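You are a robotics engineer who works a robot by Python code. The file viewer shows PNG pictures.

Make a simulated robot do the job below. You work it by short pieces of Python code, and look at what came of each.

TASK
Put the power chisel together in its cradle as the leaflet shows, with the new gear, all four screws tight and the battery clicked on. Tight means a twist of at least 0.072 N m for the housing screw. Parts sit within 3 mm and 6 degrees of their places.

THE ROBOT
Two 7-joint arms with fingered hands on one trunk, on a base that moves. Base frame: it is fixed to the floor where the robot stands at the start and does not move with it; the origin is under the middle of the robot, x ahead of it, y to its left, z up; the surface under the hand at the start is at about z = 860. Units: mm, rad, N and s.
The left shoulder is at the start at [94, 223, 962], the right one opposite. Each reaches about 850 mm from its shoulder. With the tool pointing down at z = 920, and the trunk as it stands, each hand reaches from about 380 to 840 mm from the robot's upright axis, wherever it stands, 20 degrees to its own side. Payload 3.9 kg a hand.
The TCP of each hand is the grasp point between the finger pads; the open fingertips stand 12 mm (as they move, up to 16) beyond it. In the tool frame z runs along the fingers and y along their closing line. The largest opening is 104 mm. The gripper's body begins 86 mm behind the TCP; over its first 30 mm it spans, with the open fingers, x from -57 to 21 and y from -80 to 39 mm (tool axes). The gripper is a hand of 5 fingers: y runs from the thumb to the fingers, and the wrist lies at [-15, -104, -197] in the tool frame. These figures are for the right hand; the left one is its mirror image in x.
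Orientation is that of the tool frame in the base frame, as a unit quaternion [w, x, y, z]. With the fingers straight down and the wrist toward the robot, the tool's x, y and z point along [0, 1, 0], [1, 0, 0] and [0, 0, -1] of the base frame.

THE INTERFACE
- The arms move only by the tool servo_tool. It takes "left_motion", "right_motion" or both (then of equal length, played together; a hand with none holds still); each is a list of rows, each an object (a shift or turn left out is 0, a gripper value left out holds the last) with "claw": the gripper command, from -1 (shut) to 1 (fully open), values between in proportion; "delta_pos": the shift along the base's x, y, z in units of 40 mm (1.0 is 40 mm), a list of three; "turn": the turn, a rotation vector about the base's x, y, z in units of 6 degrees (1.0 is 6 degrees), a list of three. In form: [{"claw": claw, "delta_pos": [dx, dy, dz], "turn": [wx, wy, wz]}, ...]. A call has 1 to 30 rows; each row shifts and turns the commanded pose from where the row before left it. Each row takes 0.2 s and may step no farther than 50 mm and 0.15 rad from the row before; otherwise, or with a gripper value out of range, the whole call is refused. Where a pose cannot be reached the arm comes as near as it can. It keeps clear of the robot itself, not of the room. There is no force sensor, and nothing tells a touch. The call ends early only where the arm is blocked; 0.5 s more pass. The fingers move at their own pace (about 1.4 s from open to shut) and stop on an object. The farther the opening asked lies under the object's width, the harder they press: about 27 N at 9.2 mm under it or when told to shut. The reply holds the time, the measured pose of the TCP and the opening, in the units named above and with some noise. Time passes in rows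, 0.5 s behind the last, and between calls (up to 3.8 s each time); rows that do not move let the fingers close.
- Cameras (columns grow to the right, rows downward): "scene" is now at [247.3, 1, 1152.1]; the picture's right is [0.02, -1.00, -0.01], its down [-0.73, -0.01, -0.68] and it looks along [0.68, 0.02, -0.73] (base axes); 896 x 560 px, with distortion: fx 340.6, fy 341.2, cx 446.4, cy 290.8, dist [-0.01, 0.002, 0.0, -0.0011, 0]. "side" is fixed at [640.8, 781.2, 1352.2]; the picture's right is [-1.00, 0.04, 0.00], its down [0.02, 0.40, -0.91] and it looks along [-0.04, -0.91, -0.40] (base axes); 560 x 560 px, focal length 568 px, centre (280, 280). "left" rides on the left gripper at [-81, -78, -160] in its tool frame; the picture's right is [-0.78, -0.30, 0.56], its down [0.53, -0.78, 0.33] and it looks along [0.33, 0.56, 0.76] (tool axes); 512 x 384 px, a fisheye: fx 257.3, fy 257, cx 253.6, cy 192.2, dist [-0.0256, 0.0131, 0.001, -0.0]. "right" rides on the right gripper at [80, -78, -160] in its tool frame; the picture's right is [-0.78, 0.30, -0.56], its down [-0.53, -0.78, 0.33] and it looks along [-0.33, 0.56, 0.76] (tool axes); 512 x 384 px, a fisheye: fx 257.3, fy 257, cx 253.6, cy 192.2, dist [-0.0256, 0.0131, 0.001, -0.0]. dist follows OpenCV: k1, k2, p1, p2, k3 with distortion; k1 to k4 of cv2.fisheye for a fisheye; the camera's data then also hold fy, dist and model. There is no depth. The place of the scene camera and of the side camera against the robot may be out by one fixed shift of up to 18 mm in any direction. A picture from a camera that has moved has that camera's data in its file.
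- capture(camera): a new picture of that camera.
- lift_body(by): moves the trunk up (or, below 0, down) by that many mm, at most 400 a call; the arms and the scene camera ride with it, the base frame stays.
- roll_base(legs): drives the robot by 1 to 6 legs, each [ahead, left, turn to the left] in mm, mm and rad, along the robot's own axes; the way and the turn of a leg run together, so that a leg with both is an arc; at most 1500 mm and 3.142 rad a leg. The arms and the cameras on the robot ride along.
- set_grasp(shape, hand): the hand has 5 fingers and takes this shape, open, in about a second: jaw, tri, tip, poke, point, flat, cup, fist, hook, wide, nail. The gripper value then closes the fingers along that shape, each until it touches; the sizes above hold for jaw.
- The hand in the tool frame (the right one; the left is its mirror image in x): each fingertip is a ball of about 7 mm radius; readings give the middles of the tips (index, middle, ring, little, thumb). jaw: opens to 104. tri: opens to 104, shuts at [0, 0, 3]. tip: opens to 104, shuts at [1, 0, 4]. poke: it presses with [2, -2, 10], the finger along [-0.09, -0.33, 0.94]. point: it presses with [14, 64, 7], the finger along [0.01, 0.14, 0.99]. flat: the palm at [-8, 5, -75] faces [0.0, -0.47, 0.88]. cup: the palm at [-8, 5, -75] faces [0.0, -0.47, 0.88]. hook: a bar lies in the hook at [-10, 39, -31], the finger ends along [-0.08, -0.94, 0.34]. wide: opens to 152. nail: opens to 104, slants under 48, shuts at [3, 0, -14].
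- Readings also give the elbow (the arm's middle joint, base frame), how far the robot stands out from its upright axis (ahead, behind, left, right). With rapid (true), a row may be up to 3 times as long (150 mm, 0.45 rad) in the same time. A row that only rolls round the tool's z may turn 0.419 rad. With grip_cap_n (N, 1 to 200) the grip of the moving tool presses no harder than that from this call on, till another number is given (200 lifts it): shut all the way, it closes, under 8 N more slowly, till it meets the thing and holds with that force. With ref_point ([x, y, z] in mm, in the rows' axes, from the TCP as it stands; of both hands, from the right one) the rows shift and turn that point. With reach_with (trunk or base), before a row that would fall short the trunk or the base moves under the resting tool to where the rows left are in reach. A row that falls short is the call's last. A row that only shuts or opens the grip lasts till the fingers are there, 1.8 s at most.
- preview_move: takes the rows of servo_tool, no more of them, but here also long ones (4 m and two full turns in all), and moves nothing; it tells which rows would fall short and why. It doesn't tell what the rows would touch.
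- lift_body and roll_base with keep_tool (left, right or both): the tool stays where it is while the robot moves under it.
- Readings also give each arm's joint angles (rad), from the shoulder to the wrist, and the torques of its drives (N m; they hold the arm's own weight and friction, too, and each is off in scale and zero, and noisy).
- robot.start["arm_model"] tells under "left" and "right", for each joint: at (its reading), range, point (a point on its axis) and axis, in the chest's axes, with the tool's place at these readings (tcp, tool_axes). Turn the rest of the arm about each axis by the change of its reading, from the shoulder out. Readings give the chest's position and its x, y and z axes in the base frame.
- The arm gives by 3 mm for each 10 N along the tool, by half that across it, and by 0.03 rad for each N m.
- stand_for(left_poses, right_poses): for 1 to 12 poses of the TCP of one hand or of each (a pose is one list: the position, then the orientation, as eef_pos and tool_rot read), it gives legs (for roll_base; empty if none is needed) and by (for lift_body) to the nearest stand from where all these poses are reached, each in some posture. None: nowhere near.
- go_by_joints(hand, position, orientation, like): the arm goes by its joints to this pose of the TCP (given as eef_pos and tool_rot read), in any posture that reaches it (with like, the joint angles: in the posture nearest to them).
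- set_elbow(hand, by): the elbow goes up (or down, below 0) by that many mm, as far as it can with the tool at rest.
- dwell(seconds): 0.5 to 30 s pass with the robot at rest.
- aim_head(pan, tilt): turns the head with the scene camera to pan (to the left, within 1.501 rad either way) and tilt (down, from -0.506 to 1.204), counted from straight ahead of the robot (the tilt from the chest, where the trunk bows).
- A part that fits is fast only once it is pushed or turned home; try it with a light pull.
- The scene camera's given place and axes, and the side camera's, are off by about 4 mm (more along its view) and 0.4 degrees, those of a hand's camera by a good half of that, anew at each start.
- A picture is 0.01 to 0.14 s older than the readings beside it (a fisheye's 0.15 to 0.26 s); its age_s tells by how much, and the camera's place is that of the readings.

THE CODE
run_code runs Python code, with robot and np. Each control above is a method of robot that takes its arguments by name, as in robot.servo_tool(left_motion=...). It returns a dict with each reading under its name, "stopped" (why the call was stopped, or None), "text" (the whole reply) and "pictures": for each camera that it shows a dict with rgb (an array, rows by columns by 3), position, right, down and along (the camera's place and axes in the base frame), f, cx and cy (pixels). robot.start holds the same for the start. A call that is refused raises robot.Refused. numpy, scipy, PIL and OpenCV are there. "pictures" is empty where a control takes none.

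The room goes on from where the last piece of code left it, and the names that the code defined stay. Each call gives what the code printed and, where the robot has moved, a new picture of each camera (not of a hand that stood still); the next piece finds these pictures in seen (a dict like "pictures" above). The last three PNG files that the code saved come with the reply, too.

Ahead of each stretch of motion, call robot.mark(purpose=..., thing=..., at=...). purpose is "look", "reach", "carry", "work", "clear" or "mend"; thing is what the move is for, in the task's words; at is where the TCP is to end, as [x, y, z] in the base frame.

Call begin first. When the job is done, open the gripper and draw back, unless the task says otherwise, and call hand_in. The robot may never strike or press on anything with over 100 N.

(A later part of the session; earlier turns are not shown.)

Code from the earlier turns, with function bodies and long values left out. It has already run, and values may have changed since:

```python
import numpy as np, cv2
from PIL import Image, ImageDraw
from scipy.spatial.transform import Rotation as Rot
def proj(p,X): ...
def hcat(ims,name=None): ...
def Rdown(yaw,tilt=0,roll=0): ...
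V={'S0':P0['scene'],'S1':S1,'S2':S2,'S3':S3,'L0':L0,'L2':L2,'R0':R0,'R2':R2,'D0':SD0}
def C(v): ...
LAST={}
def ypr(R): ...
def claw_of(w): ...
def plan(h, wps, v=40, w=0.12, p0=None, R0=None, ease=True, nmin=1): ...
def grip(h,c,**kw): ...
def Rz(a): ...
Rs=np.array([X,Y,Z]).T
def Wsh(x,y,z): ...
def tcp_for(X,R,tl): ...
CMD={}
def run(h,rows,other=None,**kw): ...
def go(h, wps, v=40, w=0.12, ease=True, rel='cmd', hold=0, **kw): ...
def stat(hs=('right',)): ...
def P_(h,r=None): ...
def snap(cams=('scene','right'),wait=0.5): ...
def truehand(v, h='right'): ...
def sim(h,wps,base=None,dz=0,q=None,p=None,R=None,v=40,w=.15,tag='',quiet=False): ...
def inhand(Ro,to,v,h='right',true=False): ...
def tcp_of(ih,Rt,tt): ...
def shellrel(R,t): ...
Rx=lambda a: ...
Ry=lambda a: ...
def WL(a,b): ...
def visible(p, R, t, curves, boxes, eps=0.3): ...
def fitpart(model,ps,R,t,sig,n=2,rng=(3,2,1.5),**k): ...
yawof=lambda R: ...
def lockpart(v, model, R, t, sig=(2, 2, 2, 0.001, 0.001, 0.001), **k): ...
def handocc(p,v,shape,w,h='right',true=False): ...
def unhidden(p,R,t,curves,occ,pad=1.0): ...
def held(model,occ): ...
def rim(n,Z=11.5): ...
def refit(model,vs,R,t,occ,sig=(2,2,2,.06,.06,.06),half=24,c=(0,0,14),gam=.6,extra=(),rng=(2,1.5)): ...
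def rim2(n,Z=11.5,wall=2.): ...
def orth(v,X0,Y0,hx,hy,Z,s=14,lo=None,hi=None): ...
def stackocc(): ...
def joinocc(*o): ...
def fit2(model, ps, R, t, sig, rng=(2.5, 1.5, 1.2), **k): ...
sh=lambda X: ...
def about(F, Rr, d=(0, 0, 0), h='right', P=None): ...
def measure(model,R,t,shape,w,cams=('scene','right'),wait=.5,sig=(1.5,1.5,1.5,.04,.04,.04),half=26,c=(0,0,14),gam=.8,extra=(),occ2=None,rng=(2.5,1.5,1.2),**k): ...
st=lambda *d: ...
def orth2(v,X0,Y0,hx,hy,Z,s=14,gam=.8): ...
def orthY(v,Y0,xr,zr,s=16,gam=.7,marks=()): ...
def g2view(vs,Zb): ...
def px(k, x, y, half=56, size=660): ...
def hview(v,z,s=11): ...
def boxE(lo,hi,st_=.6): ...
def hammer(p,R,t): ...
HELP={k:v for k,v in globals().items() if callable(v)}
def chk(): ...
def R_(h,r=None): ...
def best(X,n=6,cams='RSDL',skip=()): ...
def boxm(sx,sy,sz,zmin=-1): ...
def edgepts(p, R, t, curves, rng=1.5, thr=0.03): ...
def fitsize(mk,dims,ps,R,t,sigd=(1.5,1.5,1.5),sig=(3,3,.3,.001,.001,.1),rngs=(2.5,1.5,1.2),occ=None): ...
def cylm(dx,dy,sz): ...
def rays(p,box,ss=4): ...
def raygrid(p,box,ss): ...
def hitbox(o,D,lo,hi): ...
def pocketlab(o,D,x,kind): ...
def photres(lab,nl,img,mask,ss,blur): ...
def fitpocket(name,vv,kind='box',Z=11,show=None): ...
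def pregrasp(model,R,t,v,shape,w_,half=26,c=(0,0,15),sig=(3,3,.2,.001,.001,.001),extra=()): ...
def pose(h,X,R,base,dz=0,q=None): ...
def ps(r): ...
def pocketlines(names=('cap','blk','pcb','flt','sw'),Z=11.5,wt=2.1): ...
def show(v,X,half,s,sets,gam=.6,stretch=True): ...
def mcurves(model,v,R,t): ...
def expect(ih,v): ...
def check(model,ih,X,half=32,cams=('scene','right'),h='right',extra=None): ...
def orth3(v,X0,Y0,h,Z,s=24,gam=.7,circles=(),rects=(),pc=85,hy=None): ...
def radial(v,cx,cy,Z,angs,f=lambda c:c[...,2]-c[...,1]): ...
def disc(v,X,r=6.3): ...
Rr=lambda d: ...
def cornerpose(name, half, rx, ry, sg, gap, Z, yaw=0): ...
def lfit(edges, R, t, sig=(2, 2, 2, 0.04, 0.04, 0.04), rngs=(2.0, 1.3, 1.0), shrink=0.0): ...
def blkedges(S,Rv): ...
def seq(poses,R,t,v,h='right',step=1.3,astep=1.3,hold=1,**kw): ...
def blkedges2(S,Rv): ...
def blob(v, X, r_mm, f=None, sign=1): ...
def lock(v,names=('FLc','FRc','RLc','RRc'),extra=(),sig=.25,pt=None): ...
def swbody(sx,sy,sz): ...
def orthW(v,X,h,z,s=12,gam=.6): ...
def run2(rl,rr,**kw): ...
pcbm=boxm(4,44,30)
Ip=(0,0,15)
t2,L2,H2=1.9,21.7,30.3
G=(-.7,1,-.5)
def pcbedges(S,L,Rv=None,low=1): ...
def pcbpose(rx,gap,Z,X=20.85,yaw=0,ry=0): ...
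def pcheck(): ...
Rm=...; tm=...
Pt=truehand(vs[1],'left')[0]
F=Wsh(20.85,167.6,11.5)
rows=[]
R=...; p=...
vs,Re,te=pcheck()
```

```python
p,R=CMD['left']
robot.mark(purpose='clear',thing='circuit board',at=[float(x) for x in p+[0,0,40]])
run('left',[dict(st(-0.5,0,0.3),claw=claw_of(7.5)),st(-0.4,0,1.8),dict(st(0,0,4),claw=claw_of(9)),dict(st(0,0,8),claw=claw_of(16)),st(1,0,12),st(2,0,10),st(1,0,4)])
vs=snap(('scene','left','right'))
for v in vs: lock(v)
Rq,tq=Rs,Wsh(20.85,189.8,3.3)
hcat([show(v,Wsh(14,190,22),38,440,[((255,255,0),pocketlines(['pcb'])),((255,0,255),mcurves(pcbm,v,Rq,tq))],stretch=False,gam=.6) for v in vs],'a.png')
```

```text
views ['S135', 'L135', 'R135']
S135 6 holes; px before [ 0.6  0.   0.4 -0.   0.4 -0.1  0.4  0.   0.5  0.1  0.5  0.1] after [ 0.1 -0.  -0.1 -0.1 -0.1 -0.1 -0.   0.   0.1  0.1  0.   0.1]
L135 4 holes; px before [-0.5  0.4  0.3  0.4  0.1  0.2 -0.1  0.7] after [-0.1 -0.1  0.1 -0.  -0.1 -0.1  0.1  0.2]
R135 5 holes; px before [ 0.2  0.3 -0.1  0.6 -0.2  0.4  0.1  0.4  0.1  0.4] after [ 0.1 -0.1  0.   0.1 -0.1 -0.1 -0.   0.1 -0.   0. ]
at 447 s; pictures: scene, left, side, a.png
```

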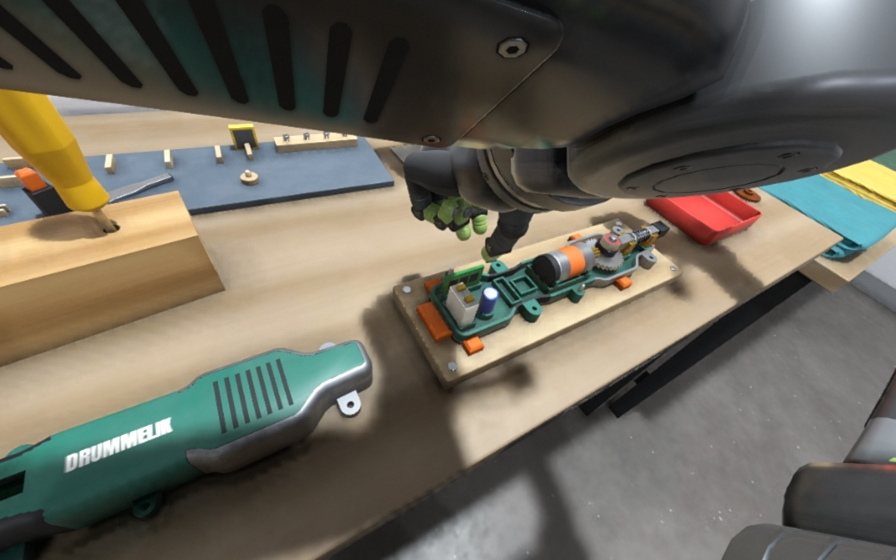

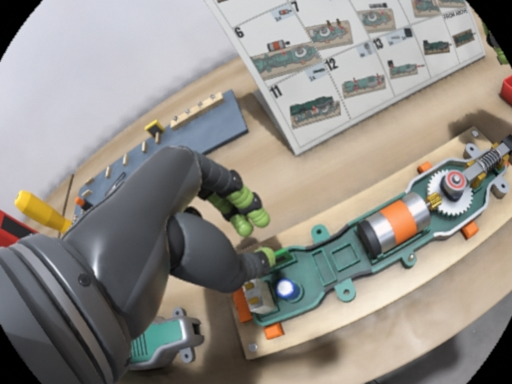

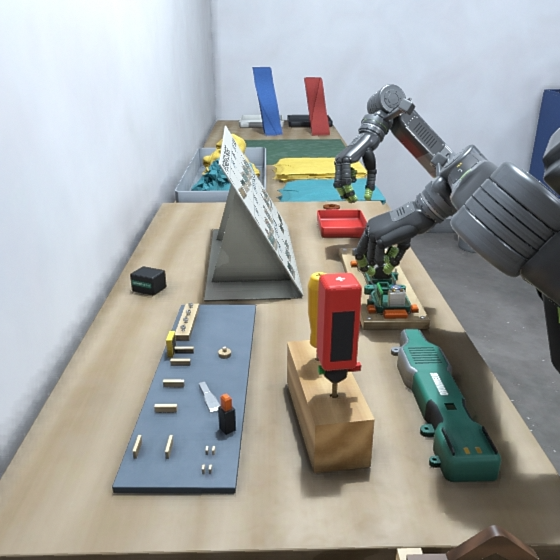

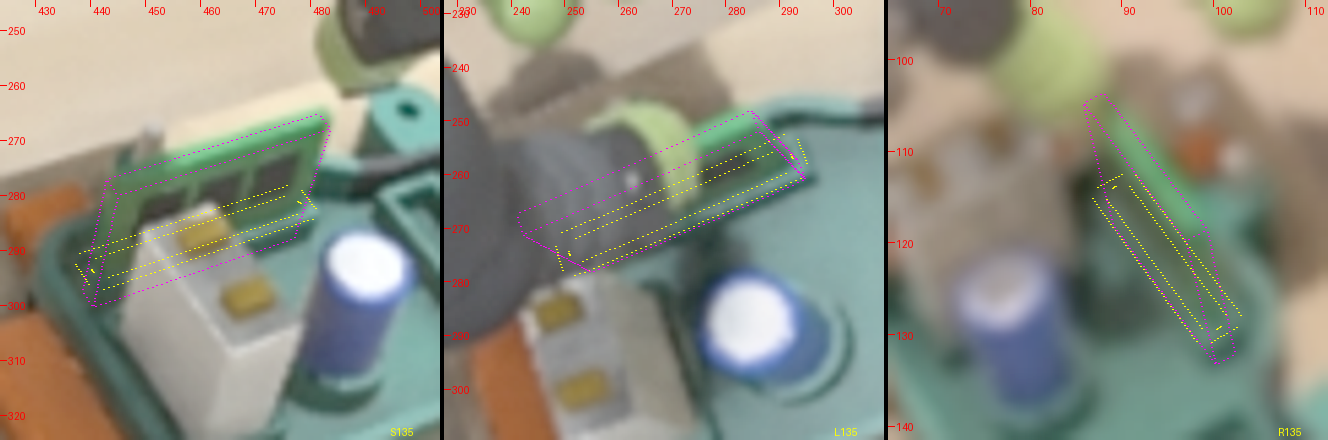

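```python
SW=np.array([689.3,194.5,869.4])
Rg=Rdown(34.7,0,24); pg=tcp_for(SW+[0,0,24.2],Rg,np.array([0,-0.7,3.5]))-np.array([-0.7,-3.5,2.5])
wr=[(np.array([520,-190,1005.]),Rdown(24,0,18),None),(np.array([668,10,992.]),Rdown(30,0,22),None),(pg+[12,-45,66],Rg,None),(pg+[0,0,34],Rg,claw_of(38))]
p,R=CMD['left']
wl=[(np.array([446,20,968.]),Rdown(-6,12,-14),None),(np.array([444,262,985.]),Rdown(-10,10,-16),None),(np.array([420,420,1020.]),Rdown(-15,0,-10),None)]
sim('right',wr+[(pg,Rg,None)]); sim('left',wl)
rl=plan('left',wl,36,.12); rr=[st(0,0,0)]*3+plan('right',wr,36,.12); print(len(rl),len(rr))
n=max(len(rl),len(rr)); r=robot.preview_move(left_motion=rl+[st(0,0,0)]*(n-len(rl)),right_motion=rr+[st(0,0,0)]*(n-len(rr))); print(r['text'][:600])
pl=CMD['left'][0]+40*np.cumsum([x['delta_pos'] for x in rl+[st(0,0,0)]*(n-len(rl))],0); pr=CMD['right'][0]+40*np.cumsum([x['delta_pos'] for x in rr],0); print(np.linalg.norm(pl-pr,axis=1).round())
```

```text
rows 19 ikerr 0.000 margin (0.24, 6, 0) {'leafL': (45, 'little', 8), 'ydrv': (31, 'cam', 18), 'rdrv': (33, 'cam', 18), 'block': (46, 'tips', 18)} q [ 1.97  0.07 -1.37  0.89  1.74 -1.07  0.33] elbow [ 444. -143. 1002.]
 rows 15 ikerr 0.000 margin (0.33, 2, 0) {'ydrv': (55, 'index', 6), 'rdrv': (30, 'little', 7), 'block': (46, 'tips', 6)} q [ 2.34  1.46 -1.15  2.    1.93 -1.68  0.49] elbow [167. 631. 997.]
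18 25
every row is in reach
left fingertips at the last pose, as now bent (base frame): [[431.0, 408.0, 1017.0], [438.0, 424.0, 1014.0], [422.0, 455.0, 1069.0], [424.0, 467.0, 1074.0], [404.0, 424.0, 1016.0]]
right fingertips at the last pose, as now bent (base frame): [[702.0, 218.0, 926.0], [711.0, 205.0, 919.0], [711.0, 159.0, 967.0], [718.0, 147.0, 969.0], [675.0, 190.0, 924.0]]
[295. 322. 355. 374. 382. 385. 388. 391. 395. 399. 404. 415. 426. 439. 453. 469. 479. 479. 460. 438. 419. 402. 384. 369. 362.]
at 447 s; pictures: scene, side
```

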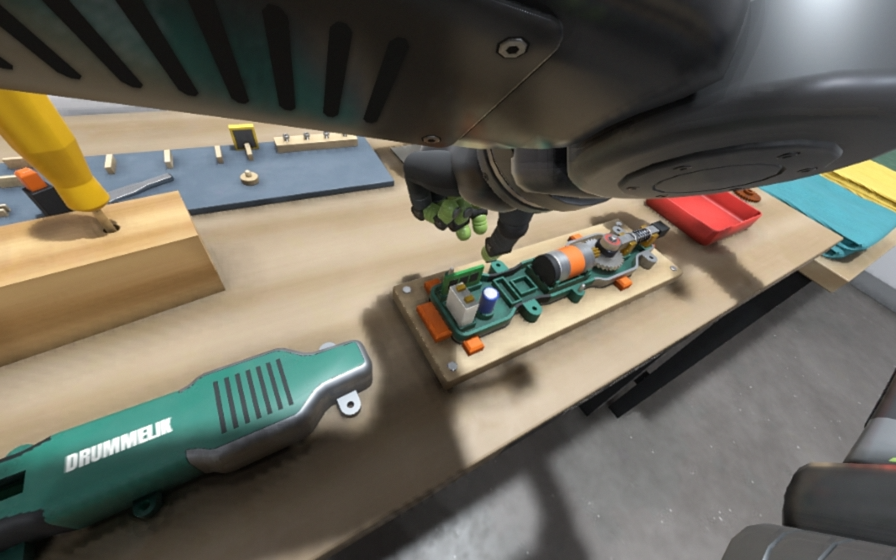

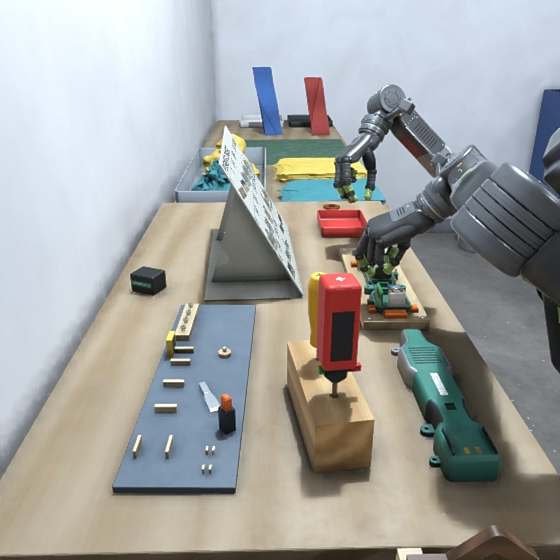

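```python
robot.mark(purpose='reach',thing='switch',at=[float(x) for x in pg])
run2(rl,rr)
vs=snap(('scene','right','side')); stat(); print(LAST['right_fingertips'])
SB=[((-8,-9,0),(8,9,32)),((-6,-7,32),(6,7,50))]
def swm(p,R,t): return visible(p,R,t,boxE(*SB[0])+boxE(*SB[1]),SB)
Ra,ta=pregrasp(swm,Rz(34.7),SW,vs[1],'tri',38,sig=(3,3,.2,.001,.001,.03),extra=[vs[0],vs[2]],c=(0,0,26),half=36)
```

```text
views ['S136', 'R136', 'D136']
right t 454.0 [692.45 196.69 926.91] ypr [34.5  -0.25 23.6 ] open 38.0 q [ 2.04  0.07 -1.39  0.87  1.79 -1.1   0.33] m-c [ 0.3  -4.66  1.71]
[[7.9, 25.6, 3.7], [-8.9, 26.0, 4.5], [-25.0, -7.3, -55.1], [-36.0, -8.1, -61.8], [1.2, -26.8, 2.9]]
edgefit n 168 med 0.84 d [ 3.67 -0.51 -8.34] [-0.74 -0.   -6.61] sd [0.75 0.23 1.99] [0.33 0.06 0.84]
edgefit n 153 med 0.81 d [-0.71  0.23 -0.09] [ 0.01 -0.    3.71] sd [0.23 0.08 0.28] [0.06 0.06 0.77]
seen at [691.87 196.04 860.96] shift [ 2.57  1.54 -8.44] yaw [-0.7 -0.2 31.8] in tool [-26.59  -1.12  60.35]
at 454 s; pictures: scene, right, left, side, a.png
```

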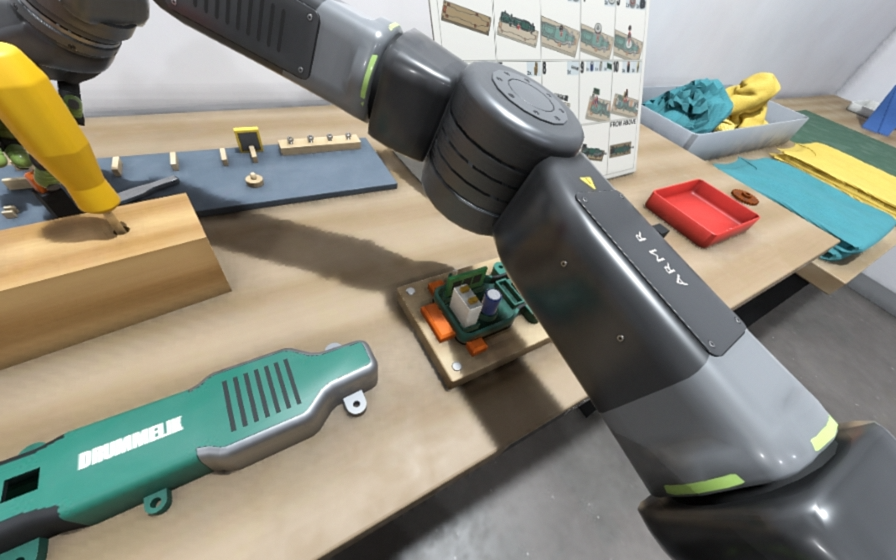

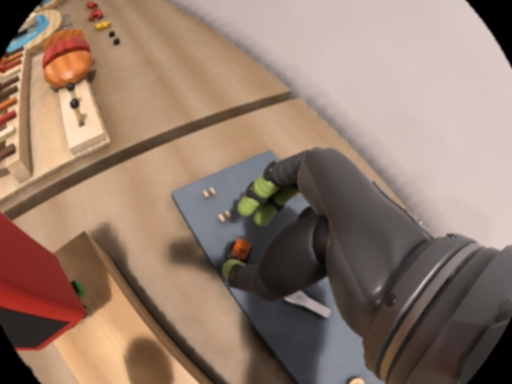

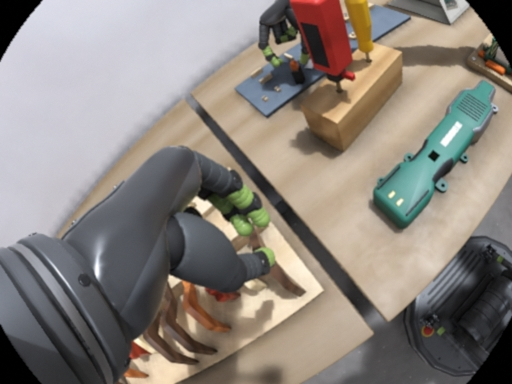

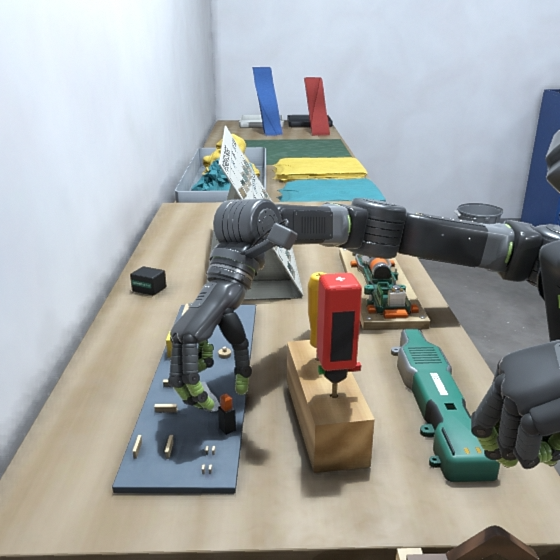

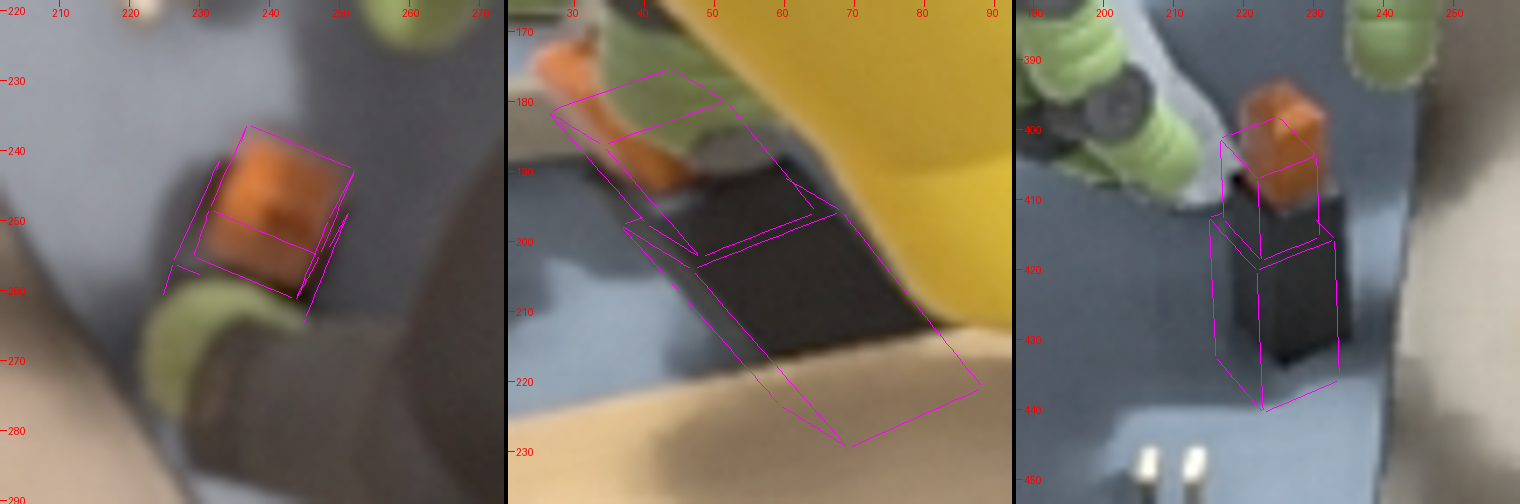

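```python
hcat([show(v,SW+[0,0,28],36,440,[((255,0,255),mcurves(swm,v,Rz(34.7),SW))],stretch=False,gam=.6) for v in ['R136','D136','L124']],'a.png')
P,Rh=V['R136']['right_P'],V['R136']['right_R']
for x in LAST['right_fingertips']: print((Rz(-34.7)@(P+Rh@np.array(x)-SW)).round(1))
```

```text
[29.5  8.6 57.4]
[29.8 -6.4 49.9]
[ -3.8 -44.9  98. ]
[ -4.7 -57.7  99.7]
[-23.    2.4  55.2]
at 454 s; pictures: a.png
```

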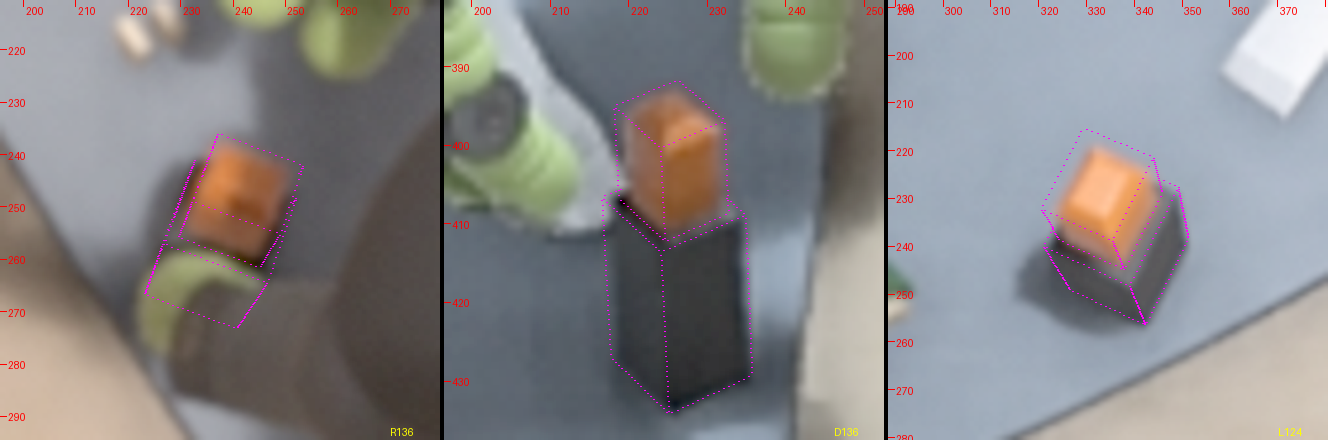

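```python
p,R=CMD['right']; d=Rz(34.7)@np.array([-3.0,-1.2,0])
go('right',[(p+d+[0,0,-8],R,None),(p+d+[0,0,-29.8],R,claw_of(30))],v=13)
P,Rh=P_('right'),R_('right'); print([(Rz(-34.7)@(P+Rh@np.array(x)-SW)).round(1) for x in LAST['right_fingertips']])
grip('right',-1,grip_cap_n=14)
stat(); print(LAST['right_fingertips']); Pg=P_('right')
robot.mark(purpose='carry',thing='switch',at=[float(x) for x in Wsh(0,123,31)])
p,R=CMD['right']
go('right',[(p+[3,-6,40],R,None)],v=18)
vs=snap(('scene','right','side','left'))
stat(); print(LAST['right_fingertips'])
SB=[((-8,-9,0),(8,9,32)),((-5.5,-6.5,32),(5.5,6.5,47))]
Ra,ta=Rz(34.7),SW+P_('right')-Pg
ims=[show(v,ta+[0,0,25],36,440,[((255,0,255),mcurves(swm,v,Ra,ta))],stretch=False,gam=.6) for v in vs]; hcat(ims[1:],'a.png')
```

```text
rows 3 err [-0.51 -2.74  2.52] [-0.11 -0.3   0.08] meas-cmd [-0.51 -2.74  2.52] [-0.11 -0.3   0.08]
[array([23.5, 11. , 28.9]), array([23.7, -5.7, 21.2]), array([ -6.5, -45. ,  69.4]), array([ -7.1, -56.9,  70.7]), array([-18.2,   2.1,  26.9])]
right t 456.4 [689.84 195.89 897.87] ypr [34.63 -0.22 23.64] open 11.4 q [ 2.01  0.1  -1.44  0.95  1.79 -1.03  0.35] m-c [-0.53 -2.77  2.47]
[[9.8, 13.1, 3.9], [-8.3, 14.4, 5.2], [-25.2, -6.6, -58.5], [-36.0, -9.1, -64.6], [-0.2, -11.6, 2.7]]
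rows 3 err [-0.6  -1.41  1.85] [-0.09 -0.15  0.11] meas-cmd [-0.6  -1.41  1.85] [-0.09 -0.15  0.11]
views ['S137', 'R137', 'D137', 'L137']
right t 458.0 [692.77 191.01 937.29] ypr [34.63 -0.18 23.72] open 10.9 q [ 2.06  0.08 -1.4   0.87  1.81 -1.11  0.32] m-c [-0.59 -1.65  1.89]
[[9.8, 13.1, 3.9], [-7.4, 12.6, 3.1], [-24.6, -4.9, -65.0], [-37.4, -5.0, -69.4], [-0.8, -13.4, 3.0]]
at 458 s; pictures: scene, right, side, a.png
```

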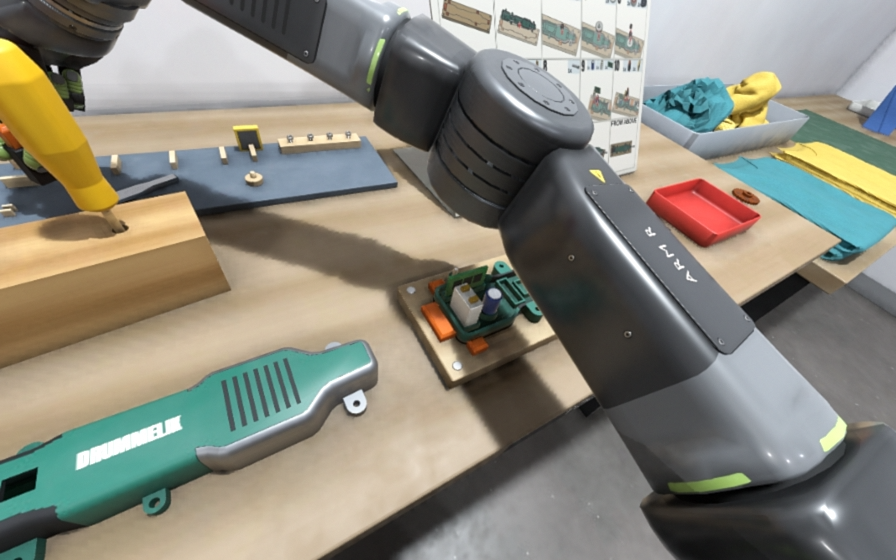

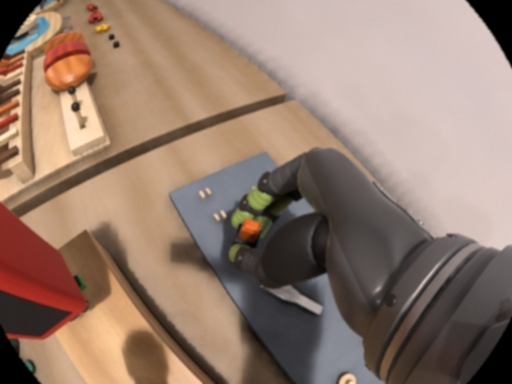

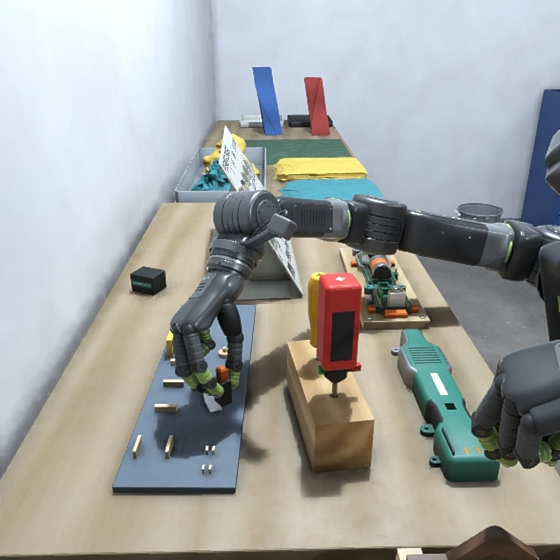

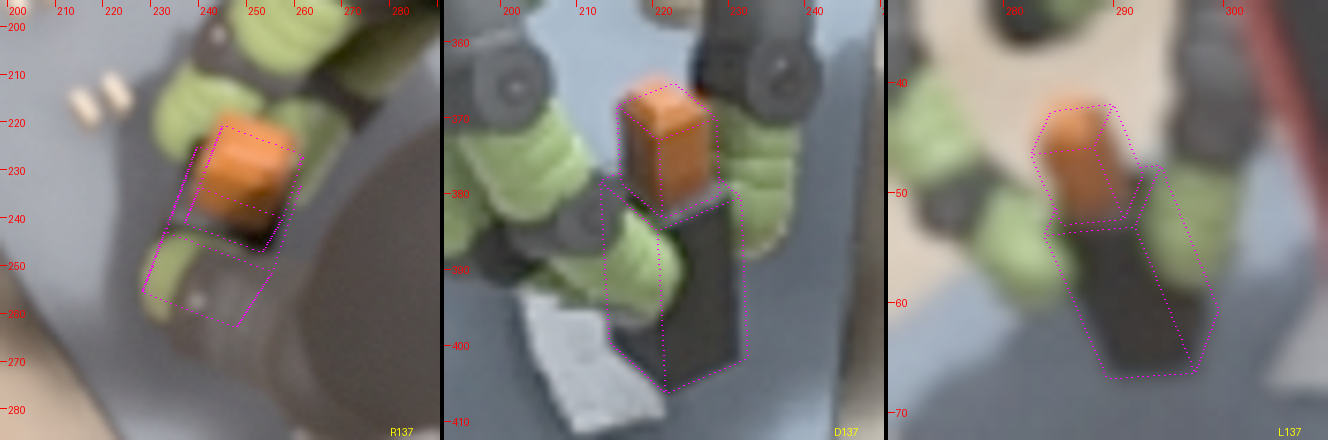

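```python
ihS=inhand(Rz(34.7)@Ry(1.5),ta+[0,0,0],vs[1]); print(ihS[1])
hs=(8,9)
Rtg,ttg=cornerpose('sw',hs,4.5,5,(1,-1),1.5,15.0)
pt,Rt=tcp_of(ihS,Rtg,ttg); print(sh(pt),ypr(Rt))
OFF2=np.array([-0.6,-3.6,2.2]); p,R=CMD['right']
w=[(p+[6,-50,32],R,None),(np.array([660,10,990.]),Rdown(26,0,23),None),(np.array([510,-150,990.]),Rdown(8,2,26),None),(pt-OFF2+[12,3,36],Rt,None),(pt-OFF2+[0,0,12],Rt,None),(pt-OFF2,Rt,None)]
sim('right',w)
def gosafe(h,w,v=34,w_=.13,**kw):
    r=robot.preview_move(**{h+'_motion':plan(h,w,v,w_,p0=CMD[h][0],R0=CMD[h][1])[:30]}); assert r['text'].startswith('every'),r['text'][:400]
    return go(h,w,v=v,w=w_,**kw)
gosafe('right',w)
vs=snap(('scene','right','left'))
for v in vs[:2]: lock(v)
Re,te=expect(ihS,vs[1]); shellrel(Re,te); print(truehand(vs[1])[0]-CMD['right'][0],LAST['right_joint torques'],LAST['right_joint angles'])
hcat([show(v,Wsh(0,123,26),32,660,[((255,255,0),pocketlines()),((255,0,255),mcurves(swm,v,Re,te))],stretch=False,gam=.55) for v in vs[:2]],'a.png')
```

```text
[-12.22  -1.32  25.73]
[  1.79 122.28  44.72] [-0.88  3.32 28.22]
 rows 15 ikerr 0.000 margin (0.17, 4, 14) {'leafL': (58, 'little', 8)} q [ 2.21  1.72 -1.35  2.34  1.86 -1.26  0.89] elbow [  91. -460.  961.]
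rows 19 err [-2.19 -4.41  1.2 ] [-0.22 -0.1   0.1 ] meas-cmd [-2.19 -4.41  1.2 ] [-0.22 -0.1   0.1 ]
views ['S138', 'R138', 'L138']
S138 5 holes; px before [ 0.2  0.3  0.3 -0.1  0.3  0.2  0.4  0.1  0.3  0.1] after [-0.1  0.2  0.1 -0.2 -0.   0.   0.1 -0.   0.   0. ]
R138 2 holes; px before [ 0.2 -0.3  0.5 -0.7] after [-0.1  0.1  0.1 -0.1]
shell xyz [ -2.47 122.28  16.16] rot xyz deg [4.26 4.84 0.25]
[-1.99 -4.84  1.98] [5.29, -1.89, 4.85, -1.17, 0.09, 1.09, -0.03] [2.182, 1.71, -1.3, 2.339, 1.876, -1.274, 0.892]
at 463 s; pictures: scene, right, side, a.png
```

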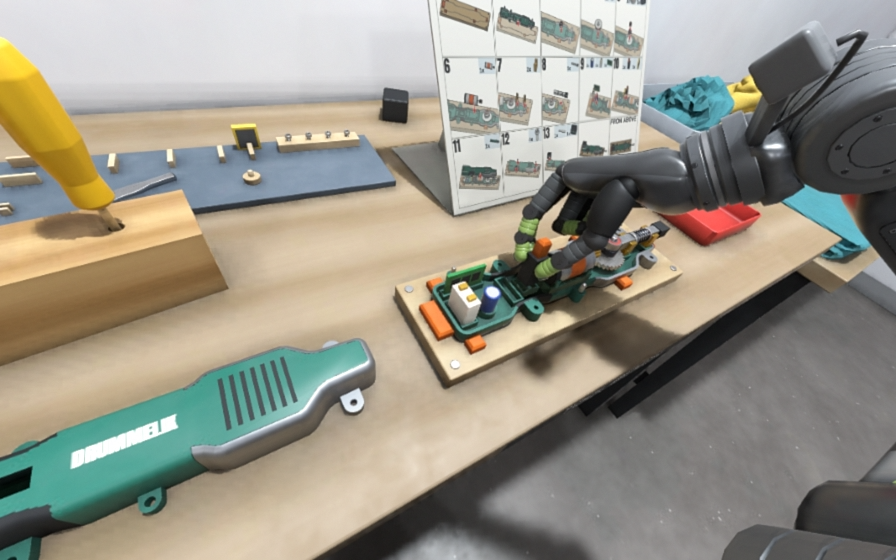

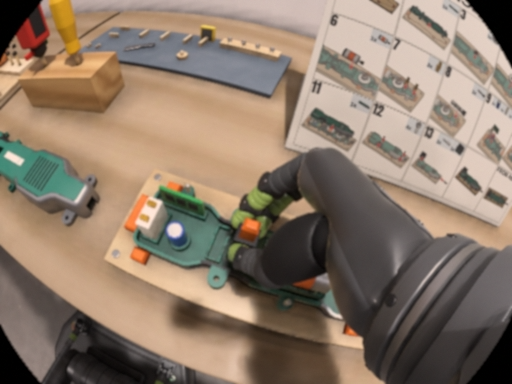

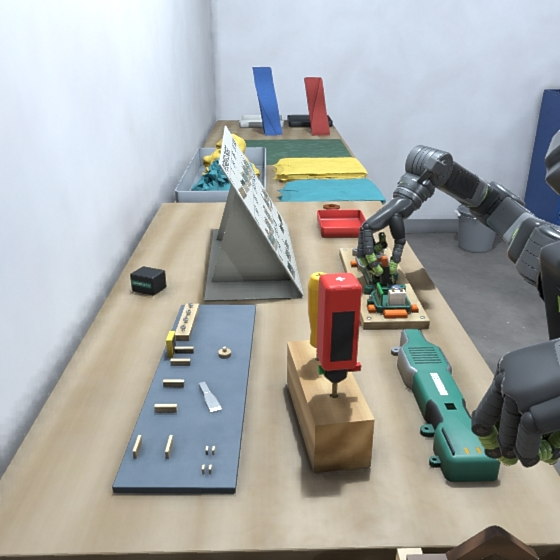

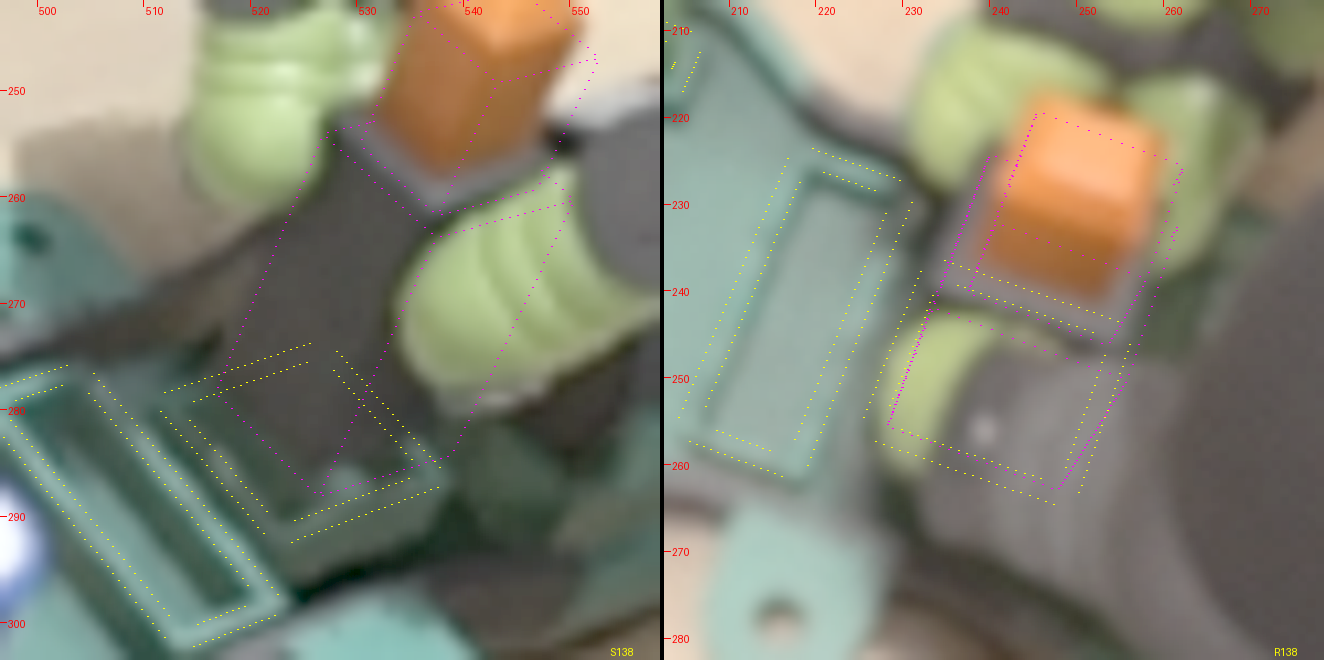

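```python
def avg(v,n=10):
    cam={'S':'scene','R':'right','L':'left','D':'side'}[v[0]]; A=[V[v]['rgb'].astype(np.float32)]
    for i in range(n): A.append(robot.capture(camera=cam)['pictures'][cam]['rgb'].astype(np.float32))
    V[v]['f32']=np.mean(A,0); V[v]['rgb']=np.clip(V[v]['f32']+.5,0,255).astype(np.uint8); return np.std(A,0).mean()
print(avg('S138'),avg('R138',5))
def enh(v,X,half,s,sets,lo=2,hi=70,sat=3):
    p=C(v); uv=proj(p,np.array(X,float)); r=int(np.ceil(half*p['f']/np.linalg.norm(p['position']-X))); u0,v0=int(uv[0])-r,int(uv[1])-r
    a=V[v].get('f32',V[v]['rgb'].astype(np.float32))[v0:v0+2*r,u0:u0+2*r]; a=cv2.resize(a,(s,s),interpolation=cv2.INTER_CUBIC); k=s/(2*r)
    m=a.mean(2,keepdims=True); l,h=np.percentile(m,lo),np.percentile(m,hi); a=(m+(a-m)*sat-l)/(h-l)
    im=Image.fromarray((255*np.clip(.1+.85*a,0,1)).astype(np.uint8)); d=ImageDraw.Draw(im)
    for col,curves in sets:
        for cv in curves:
            for x in (proj(p,np.array(cv))-[u0,v0]+.5)*k: d.ellipse([x[0]-.6,x[1]-.6,x[0]+.6,x[1]+.6],fill=col)
    for x in range((u0//10+1)*10,u0+2*r,10): d.line([((x-u0+.5)*k,0),((x-u0+.5)*k,6)],fill=(255,0,0)); d.text(((x-u0+.5)*k+2,5),str(x),fill=(255,0,0))
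    for y in range((v0//10+1)*10,v0+2*r,10): d.line([(0,(y-v0+.5)*k),(6,(y-v0+.5)*k)],fill=(255,0,0)); d.text((8,(y-v0+.5)*k-5),str(y),fill=(255,0,0))
    return im
hcat([enh('S138',Wsh(0,123,24),26,660,[],hi=60,sat=2),enh('R138',Wsh(0,123,36),22,660,[],hi=75,sat=1.3)],'a.png')
```

```text
0.7371178 4.7239614
at 463 s; pictures: a.png
```

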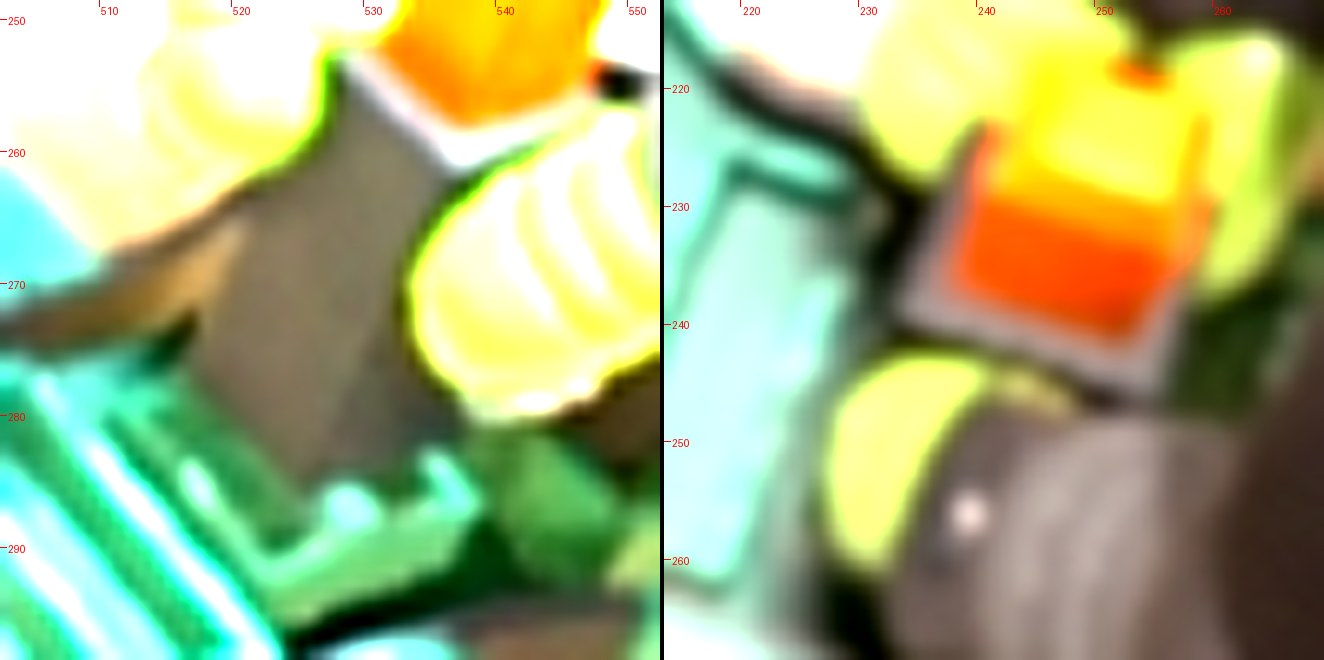

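```python
import inspect
print(HELP.keys() if isinstance(HELP,dict) else HELP)
Re,te=expect(ihS,'S138'); print(shellrel(Re,te))
for v in ['S138','R138']:
    p=C(v); print(v,[k for k in p.keys()])
ims=[]
for v in ['S138','R138']:
    im=show(v,te+Re@np.array([0,0,18]),36,11,[((0,255,0),mcurves(swm,v,Re,te)),((255,0,255),pocketlines(['sw']))])
    ims.append(im)
hcat(ims,'a.png')
```

```text
dict_keys(['save', 'cap', 'Rot', 'Rc', 'proj', 'ray', 'onz', 'onplane', 'tri', 'samp', 'ortho', 'zoom', 'hcat', 'vcat', 'q2R', 'R2q', 'und', 'flat', 'Rdown', 'pose', 'least_squares', 'corr', 'basis', 'patch', 'match', 'bundle', 'C', 'automatch', 'seed', 'op', 'oo', 'leafpts', 'fk', 'chest', 'ik1', 'iks', 'show', 'Slerp', 'upd', 'P_', 'R_', 'ypr', 'stat', 'snap', 'add', 'extend', 'claw_of', 'plan', 'run', 'go', 'prev', 'grip', 'tips', 'ball', 'circ', 'zat', 'rdview', 'Rl', 'blob', 'f', 'pnp', 'Rz', 'hand_for', 'mosaic', 'carry_pose', 'best', 'mm', '_snap', 'inframe', 'Wsh', 'segd', 'clear', 'toolview', 'tcp_for', 'sync', 'off', 'minimize', 'rays', 'ringfit', 'greenmask', 'cam2tcp', '_tp', 'align', 'nudge', 'epos', 'at', 'descend', 'map_coordinates', 'arc', 'seg', 'edgefit', 'boxe', 'boxvis', 'overlay', 'holefit', 'autoholes', 'N', 'caps', 'handballs', 'hclear', 'search', 'camcurve', 'boost', 'silh', 'leaf', 'camc', 'pathclear', 'lock', 'holefit2', 'truehand', 'T3', 'motor', 'showm', 'basep', 'sim', 'drive', 'cylvis', 'motvc', 'inhand', 'tcp_of', 'shellrel', 'fixpose', 'measure_motor', 'Rx', 'Ry', 'WL', 'visible', 'prism', 'guide', 'fitpart', 'yawof', 'lockpart', 'handocc', 'unhidden', 'held', 'measure', 'rim', 'refit', 'rim2', 'orth', 'stackocc', 'joinocc', 'fit2', 'sh', 'about', 'st', 'orth2', 'orthY', 'g2view', 'px', 'hview', 'boxE', 'hammer'])
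shell xyz [ -3.08 122.61  15.34] rot xyz deg [4.26 4.9  0.26]
None
S138 ['position', 'right', 'down', 'along', 'f', 'cx', 'cy', 'fy', 'dist', 'model', 'age_s', 'rgb', 'cam', 'st', 'rd', 'left_P', 'left_R', 'right_P', 'right_R', 'f32']
R138 ['position', 'right', 'down', 'along', 'f', 'cx', 'cy', 'fy', 'dist', 'model', 'age_s', 'rgb', 'cam', 'st', 'rd', 'left_P', 'left_R', 'right_P', 'right_R', 'f32']
at 463 s; pictures: a.png
```

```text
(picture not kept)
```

```python
print(SB)
ims=[]
for v in ['S138','R138']:
    Re,te=expect(ihS,'R138')
    ims.append(show(v,te+Re@np.array([0,0,18]),36,760,[((0,255,0),mcurves(swm,v,Re,te)),((255,0,255),pocketlines(['sw']))]))
hcat(ims,'a.png')
ims=[enh(v,te+Re@np.array([0,0,18]),36,760,[],hi=75,sat=1.5) for v in ['S138','R138']]
hcat(ims,'b.png')
shellrel(Re,te)
for v in ['S138','R138']: print(sh(C(v)['position']))
```

```text
[((-8, -9, 0), (8, 9, 32)), ((-5.5, -6.5, 32), (5.5, 6.5, 47))]
shell xyz [ -2.47 122.28  16.16] rot xyz deg [4.26 4.84 0.25]
[-152.2   350.49  262.99]
[-69.29 114.06 231.57]
at 463 s; pictures: a.png, b.png
```

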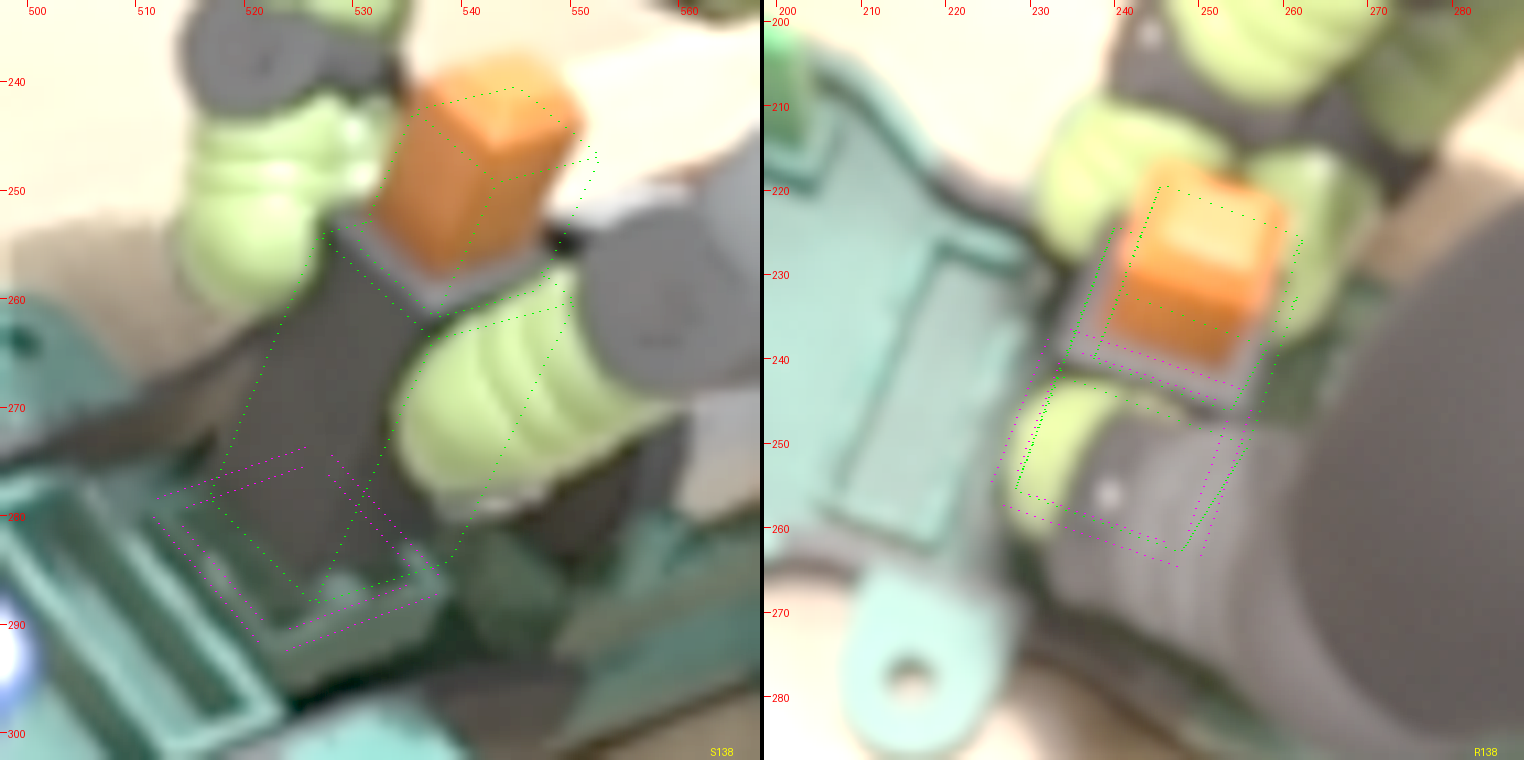

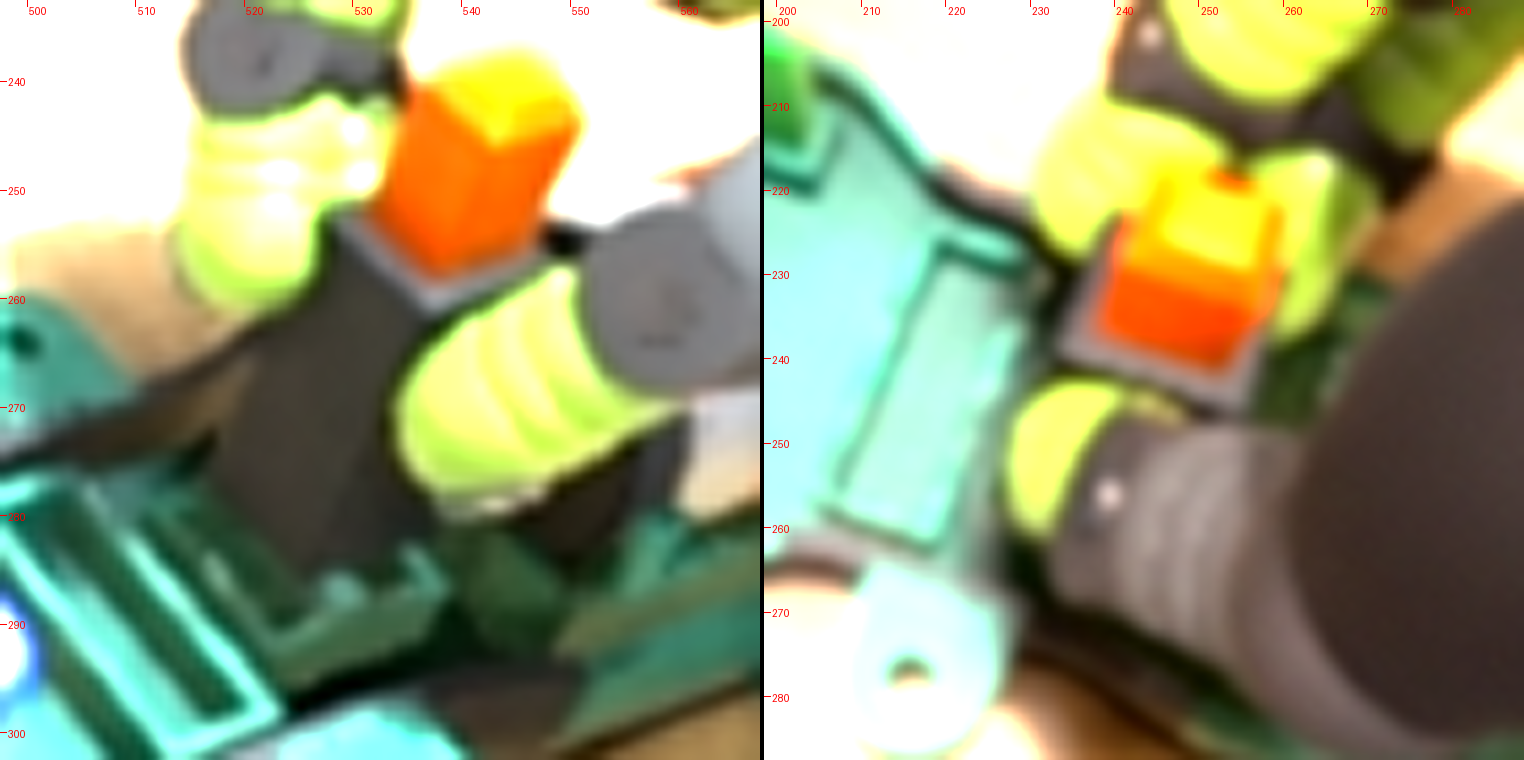

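```python
SB[1]=((-5.5,-6.5,32),(5.5,6.5,50))
E=[('S138',(-7,9,32),(7,9,32),(0,0,32),1),
   ('S138',(-8,8,32),(-8,0,32),(0,0,32),1),
   ('S138',(8,9,1),(8,9,20),(0,9,10),None),
   ('S138',(7,9,0),(-7,9,0),(0,9,10),(1,-1,0)),
   ('S138',(-8,8,0),(-8,-3,0),(-8,0,10),(0,-1,0)),
   ('R138',(-8,8,32),(-8,-8,32),(0,0,32),1),
   ('R138',(-7,9,32),(3,9,32),(0,0,32),1),
   ('R138',(-7,-9,32),(-1,-9,32),(0,0,32),(1,0,.5))]
Eb=[('S138',(-4.5,6.5,32),(4.5,6.5,32),(0,6.5,40),(1,0,-1)),
    ('S138',(-5.5,5.5,32),(-5.5,-5.5,32),(-5.5,0,40),(1,0,-1)),
    ('S138',(-4.5,6.5,50),(4.5,6.5,50),(0,0,50),(0,1,0)),
    ('S138',(-5.5,5.5,50),(-5.5,-5.5,50),(0,0,50),(0,1,0)),
    ('S138',(-5.5,-6.5,35),(-5.5,-6.5,48),(-5.5,0,40),(0,-1,-1)),
    ('S138',(5.5,6.5,34),(5.5,6.5,48),(0,6.5,40),(1,-1,0)),
    ('R138',(-5.5,5.5,32),(-5.5,-5.5,32),(-5.5,0,40),(1,0,-1)),
    ('R138',(-5.5,5.5,50),(-5.5,-5.5,50),(0,0,50),(0,1,0)),
    ('R138',(-5.5,6.5,33),(-5.5,6.5,48),(-5.5,0,40),(1,0,-1)),
    ('R138',(-5.5,-6.5,33),(-5.5,-6.5,48),(-5.5,0,40),(1,0,-1))]
t0=te+Rs@np.array([.3,.3,1.2])
Ra,ta=lfit(E,Re,t0,sig=(2,2,2,.03,.03,.03))
Rb,tb=lfit(E+Eb,Ra,ta,sig=(2,2,2,.03,.03,.03))
ims=[show(v,te+Re@np.array([0,0,18]),36,760,[((0,255,0),mcurves(swm,v,Rb,tb)),((255,0,255),pocketlines(['sw']))]) for v in ['S138','R138']]
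hcat(ims,'a.png')
```

```text
lfit n 18 res px [ 0.1  0.  -0.5  0.2 -0.2  0.2 -0.6 -0.6  0.1  0.2  0.  -0.1  0.4 -0.2 -0.2  0.  -0.1 -0.3] sd [0.36 0.36 0.26 0.59 0.68 1.33]
shell xyz [ -2.1  123.8   18.72] rot xyz deg [5.32 6.84 1.73]
lfit n 36 res px [ 0.7  0.6 -0.1  0.6  0.2  0.5 -0.6 -0.4  0.2  0.2  0.  -0.3  0.6  0.1  0.   0.3 -0.3 -0.1 -0.2 -0.4 -0.2 -0.3 -0.3 -0.1  0.1 -0.4  0.   0.1 -0.2 -0.2 -0.2
 -0.2 -0.2 -0.1  0.1 -0.4] sd [0.33 0.37 0.24 0.55 0.5  1.22]
shell xyz [ -3.19 124.96  19.89] rot xyz deg [6.71 8.42 3.32]
at 463 s; pictures: a.png
```

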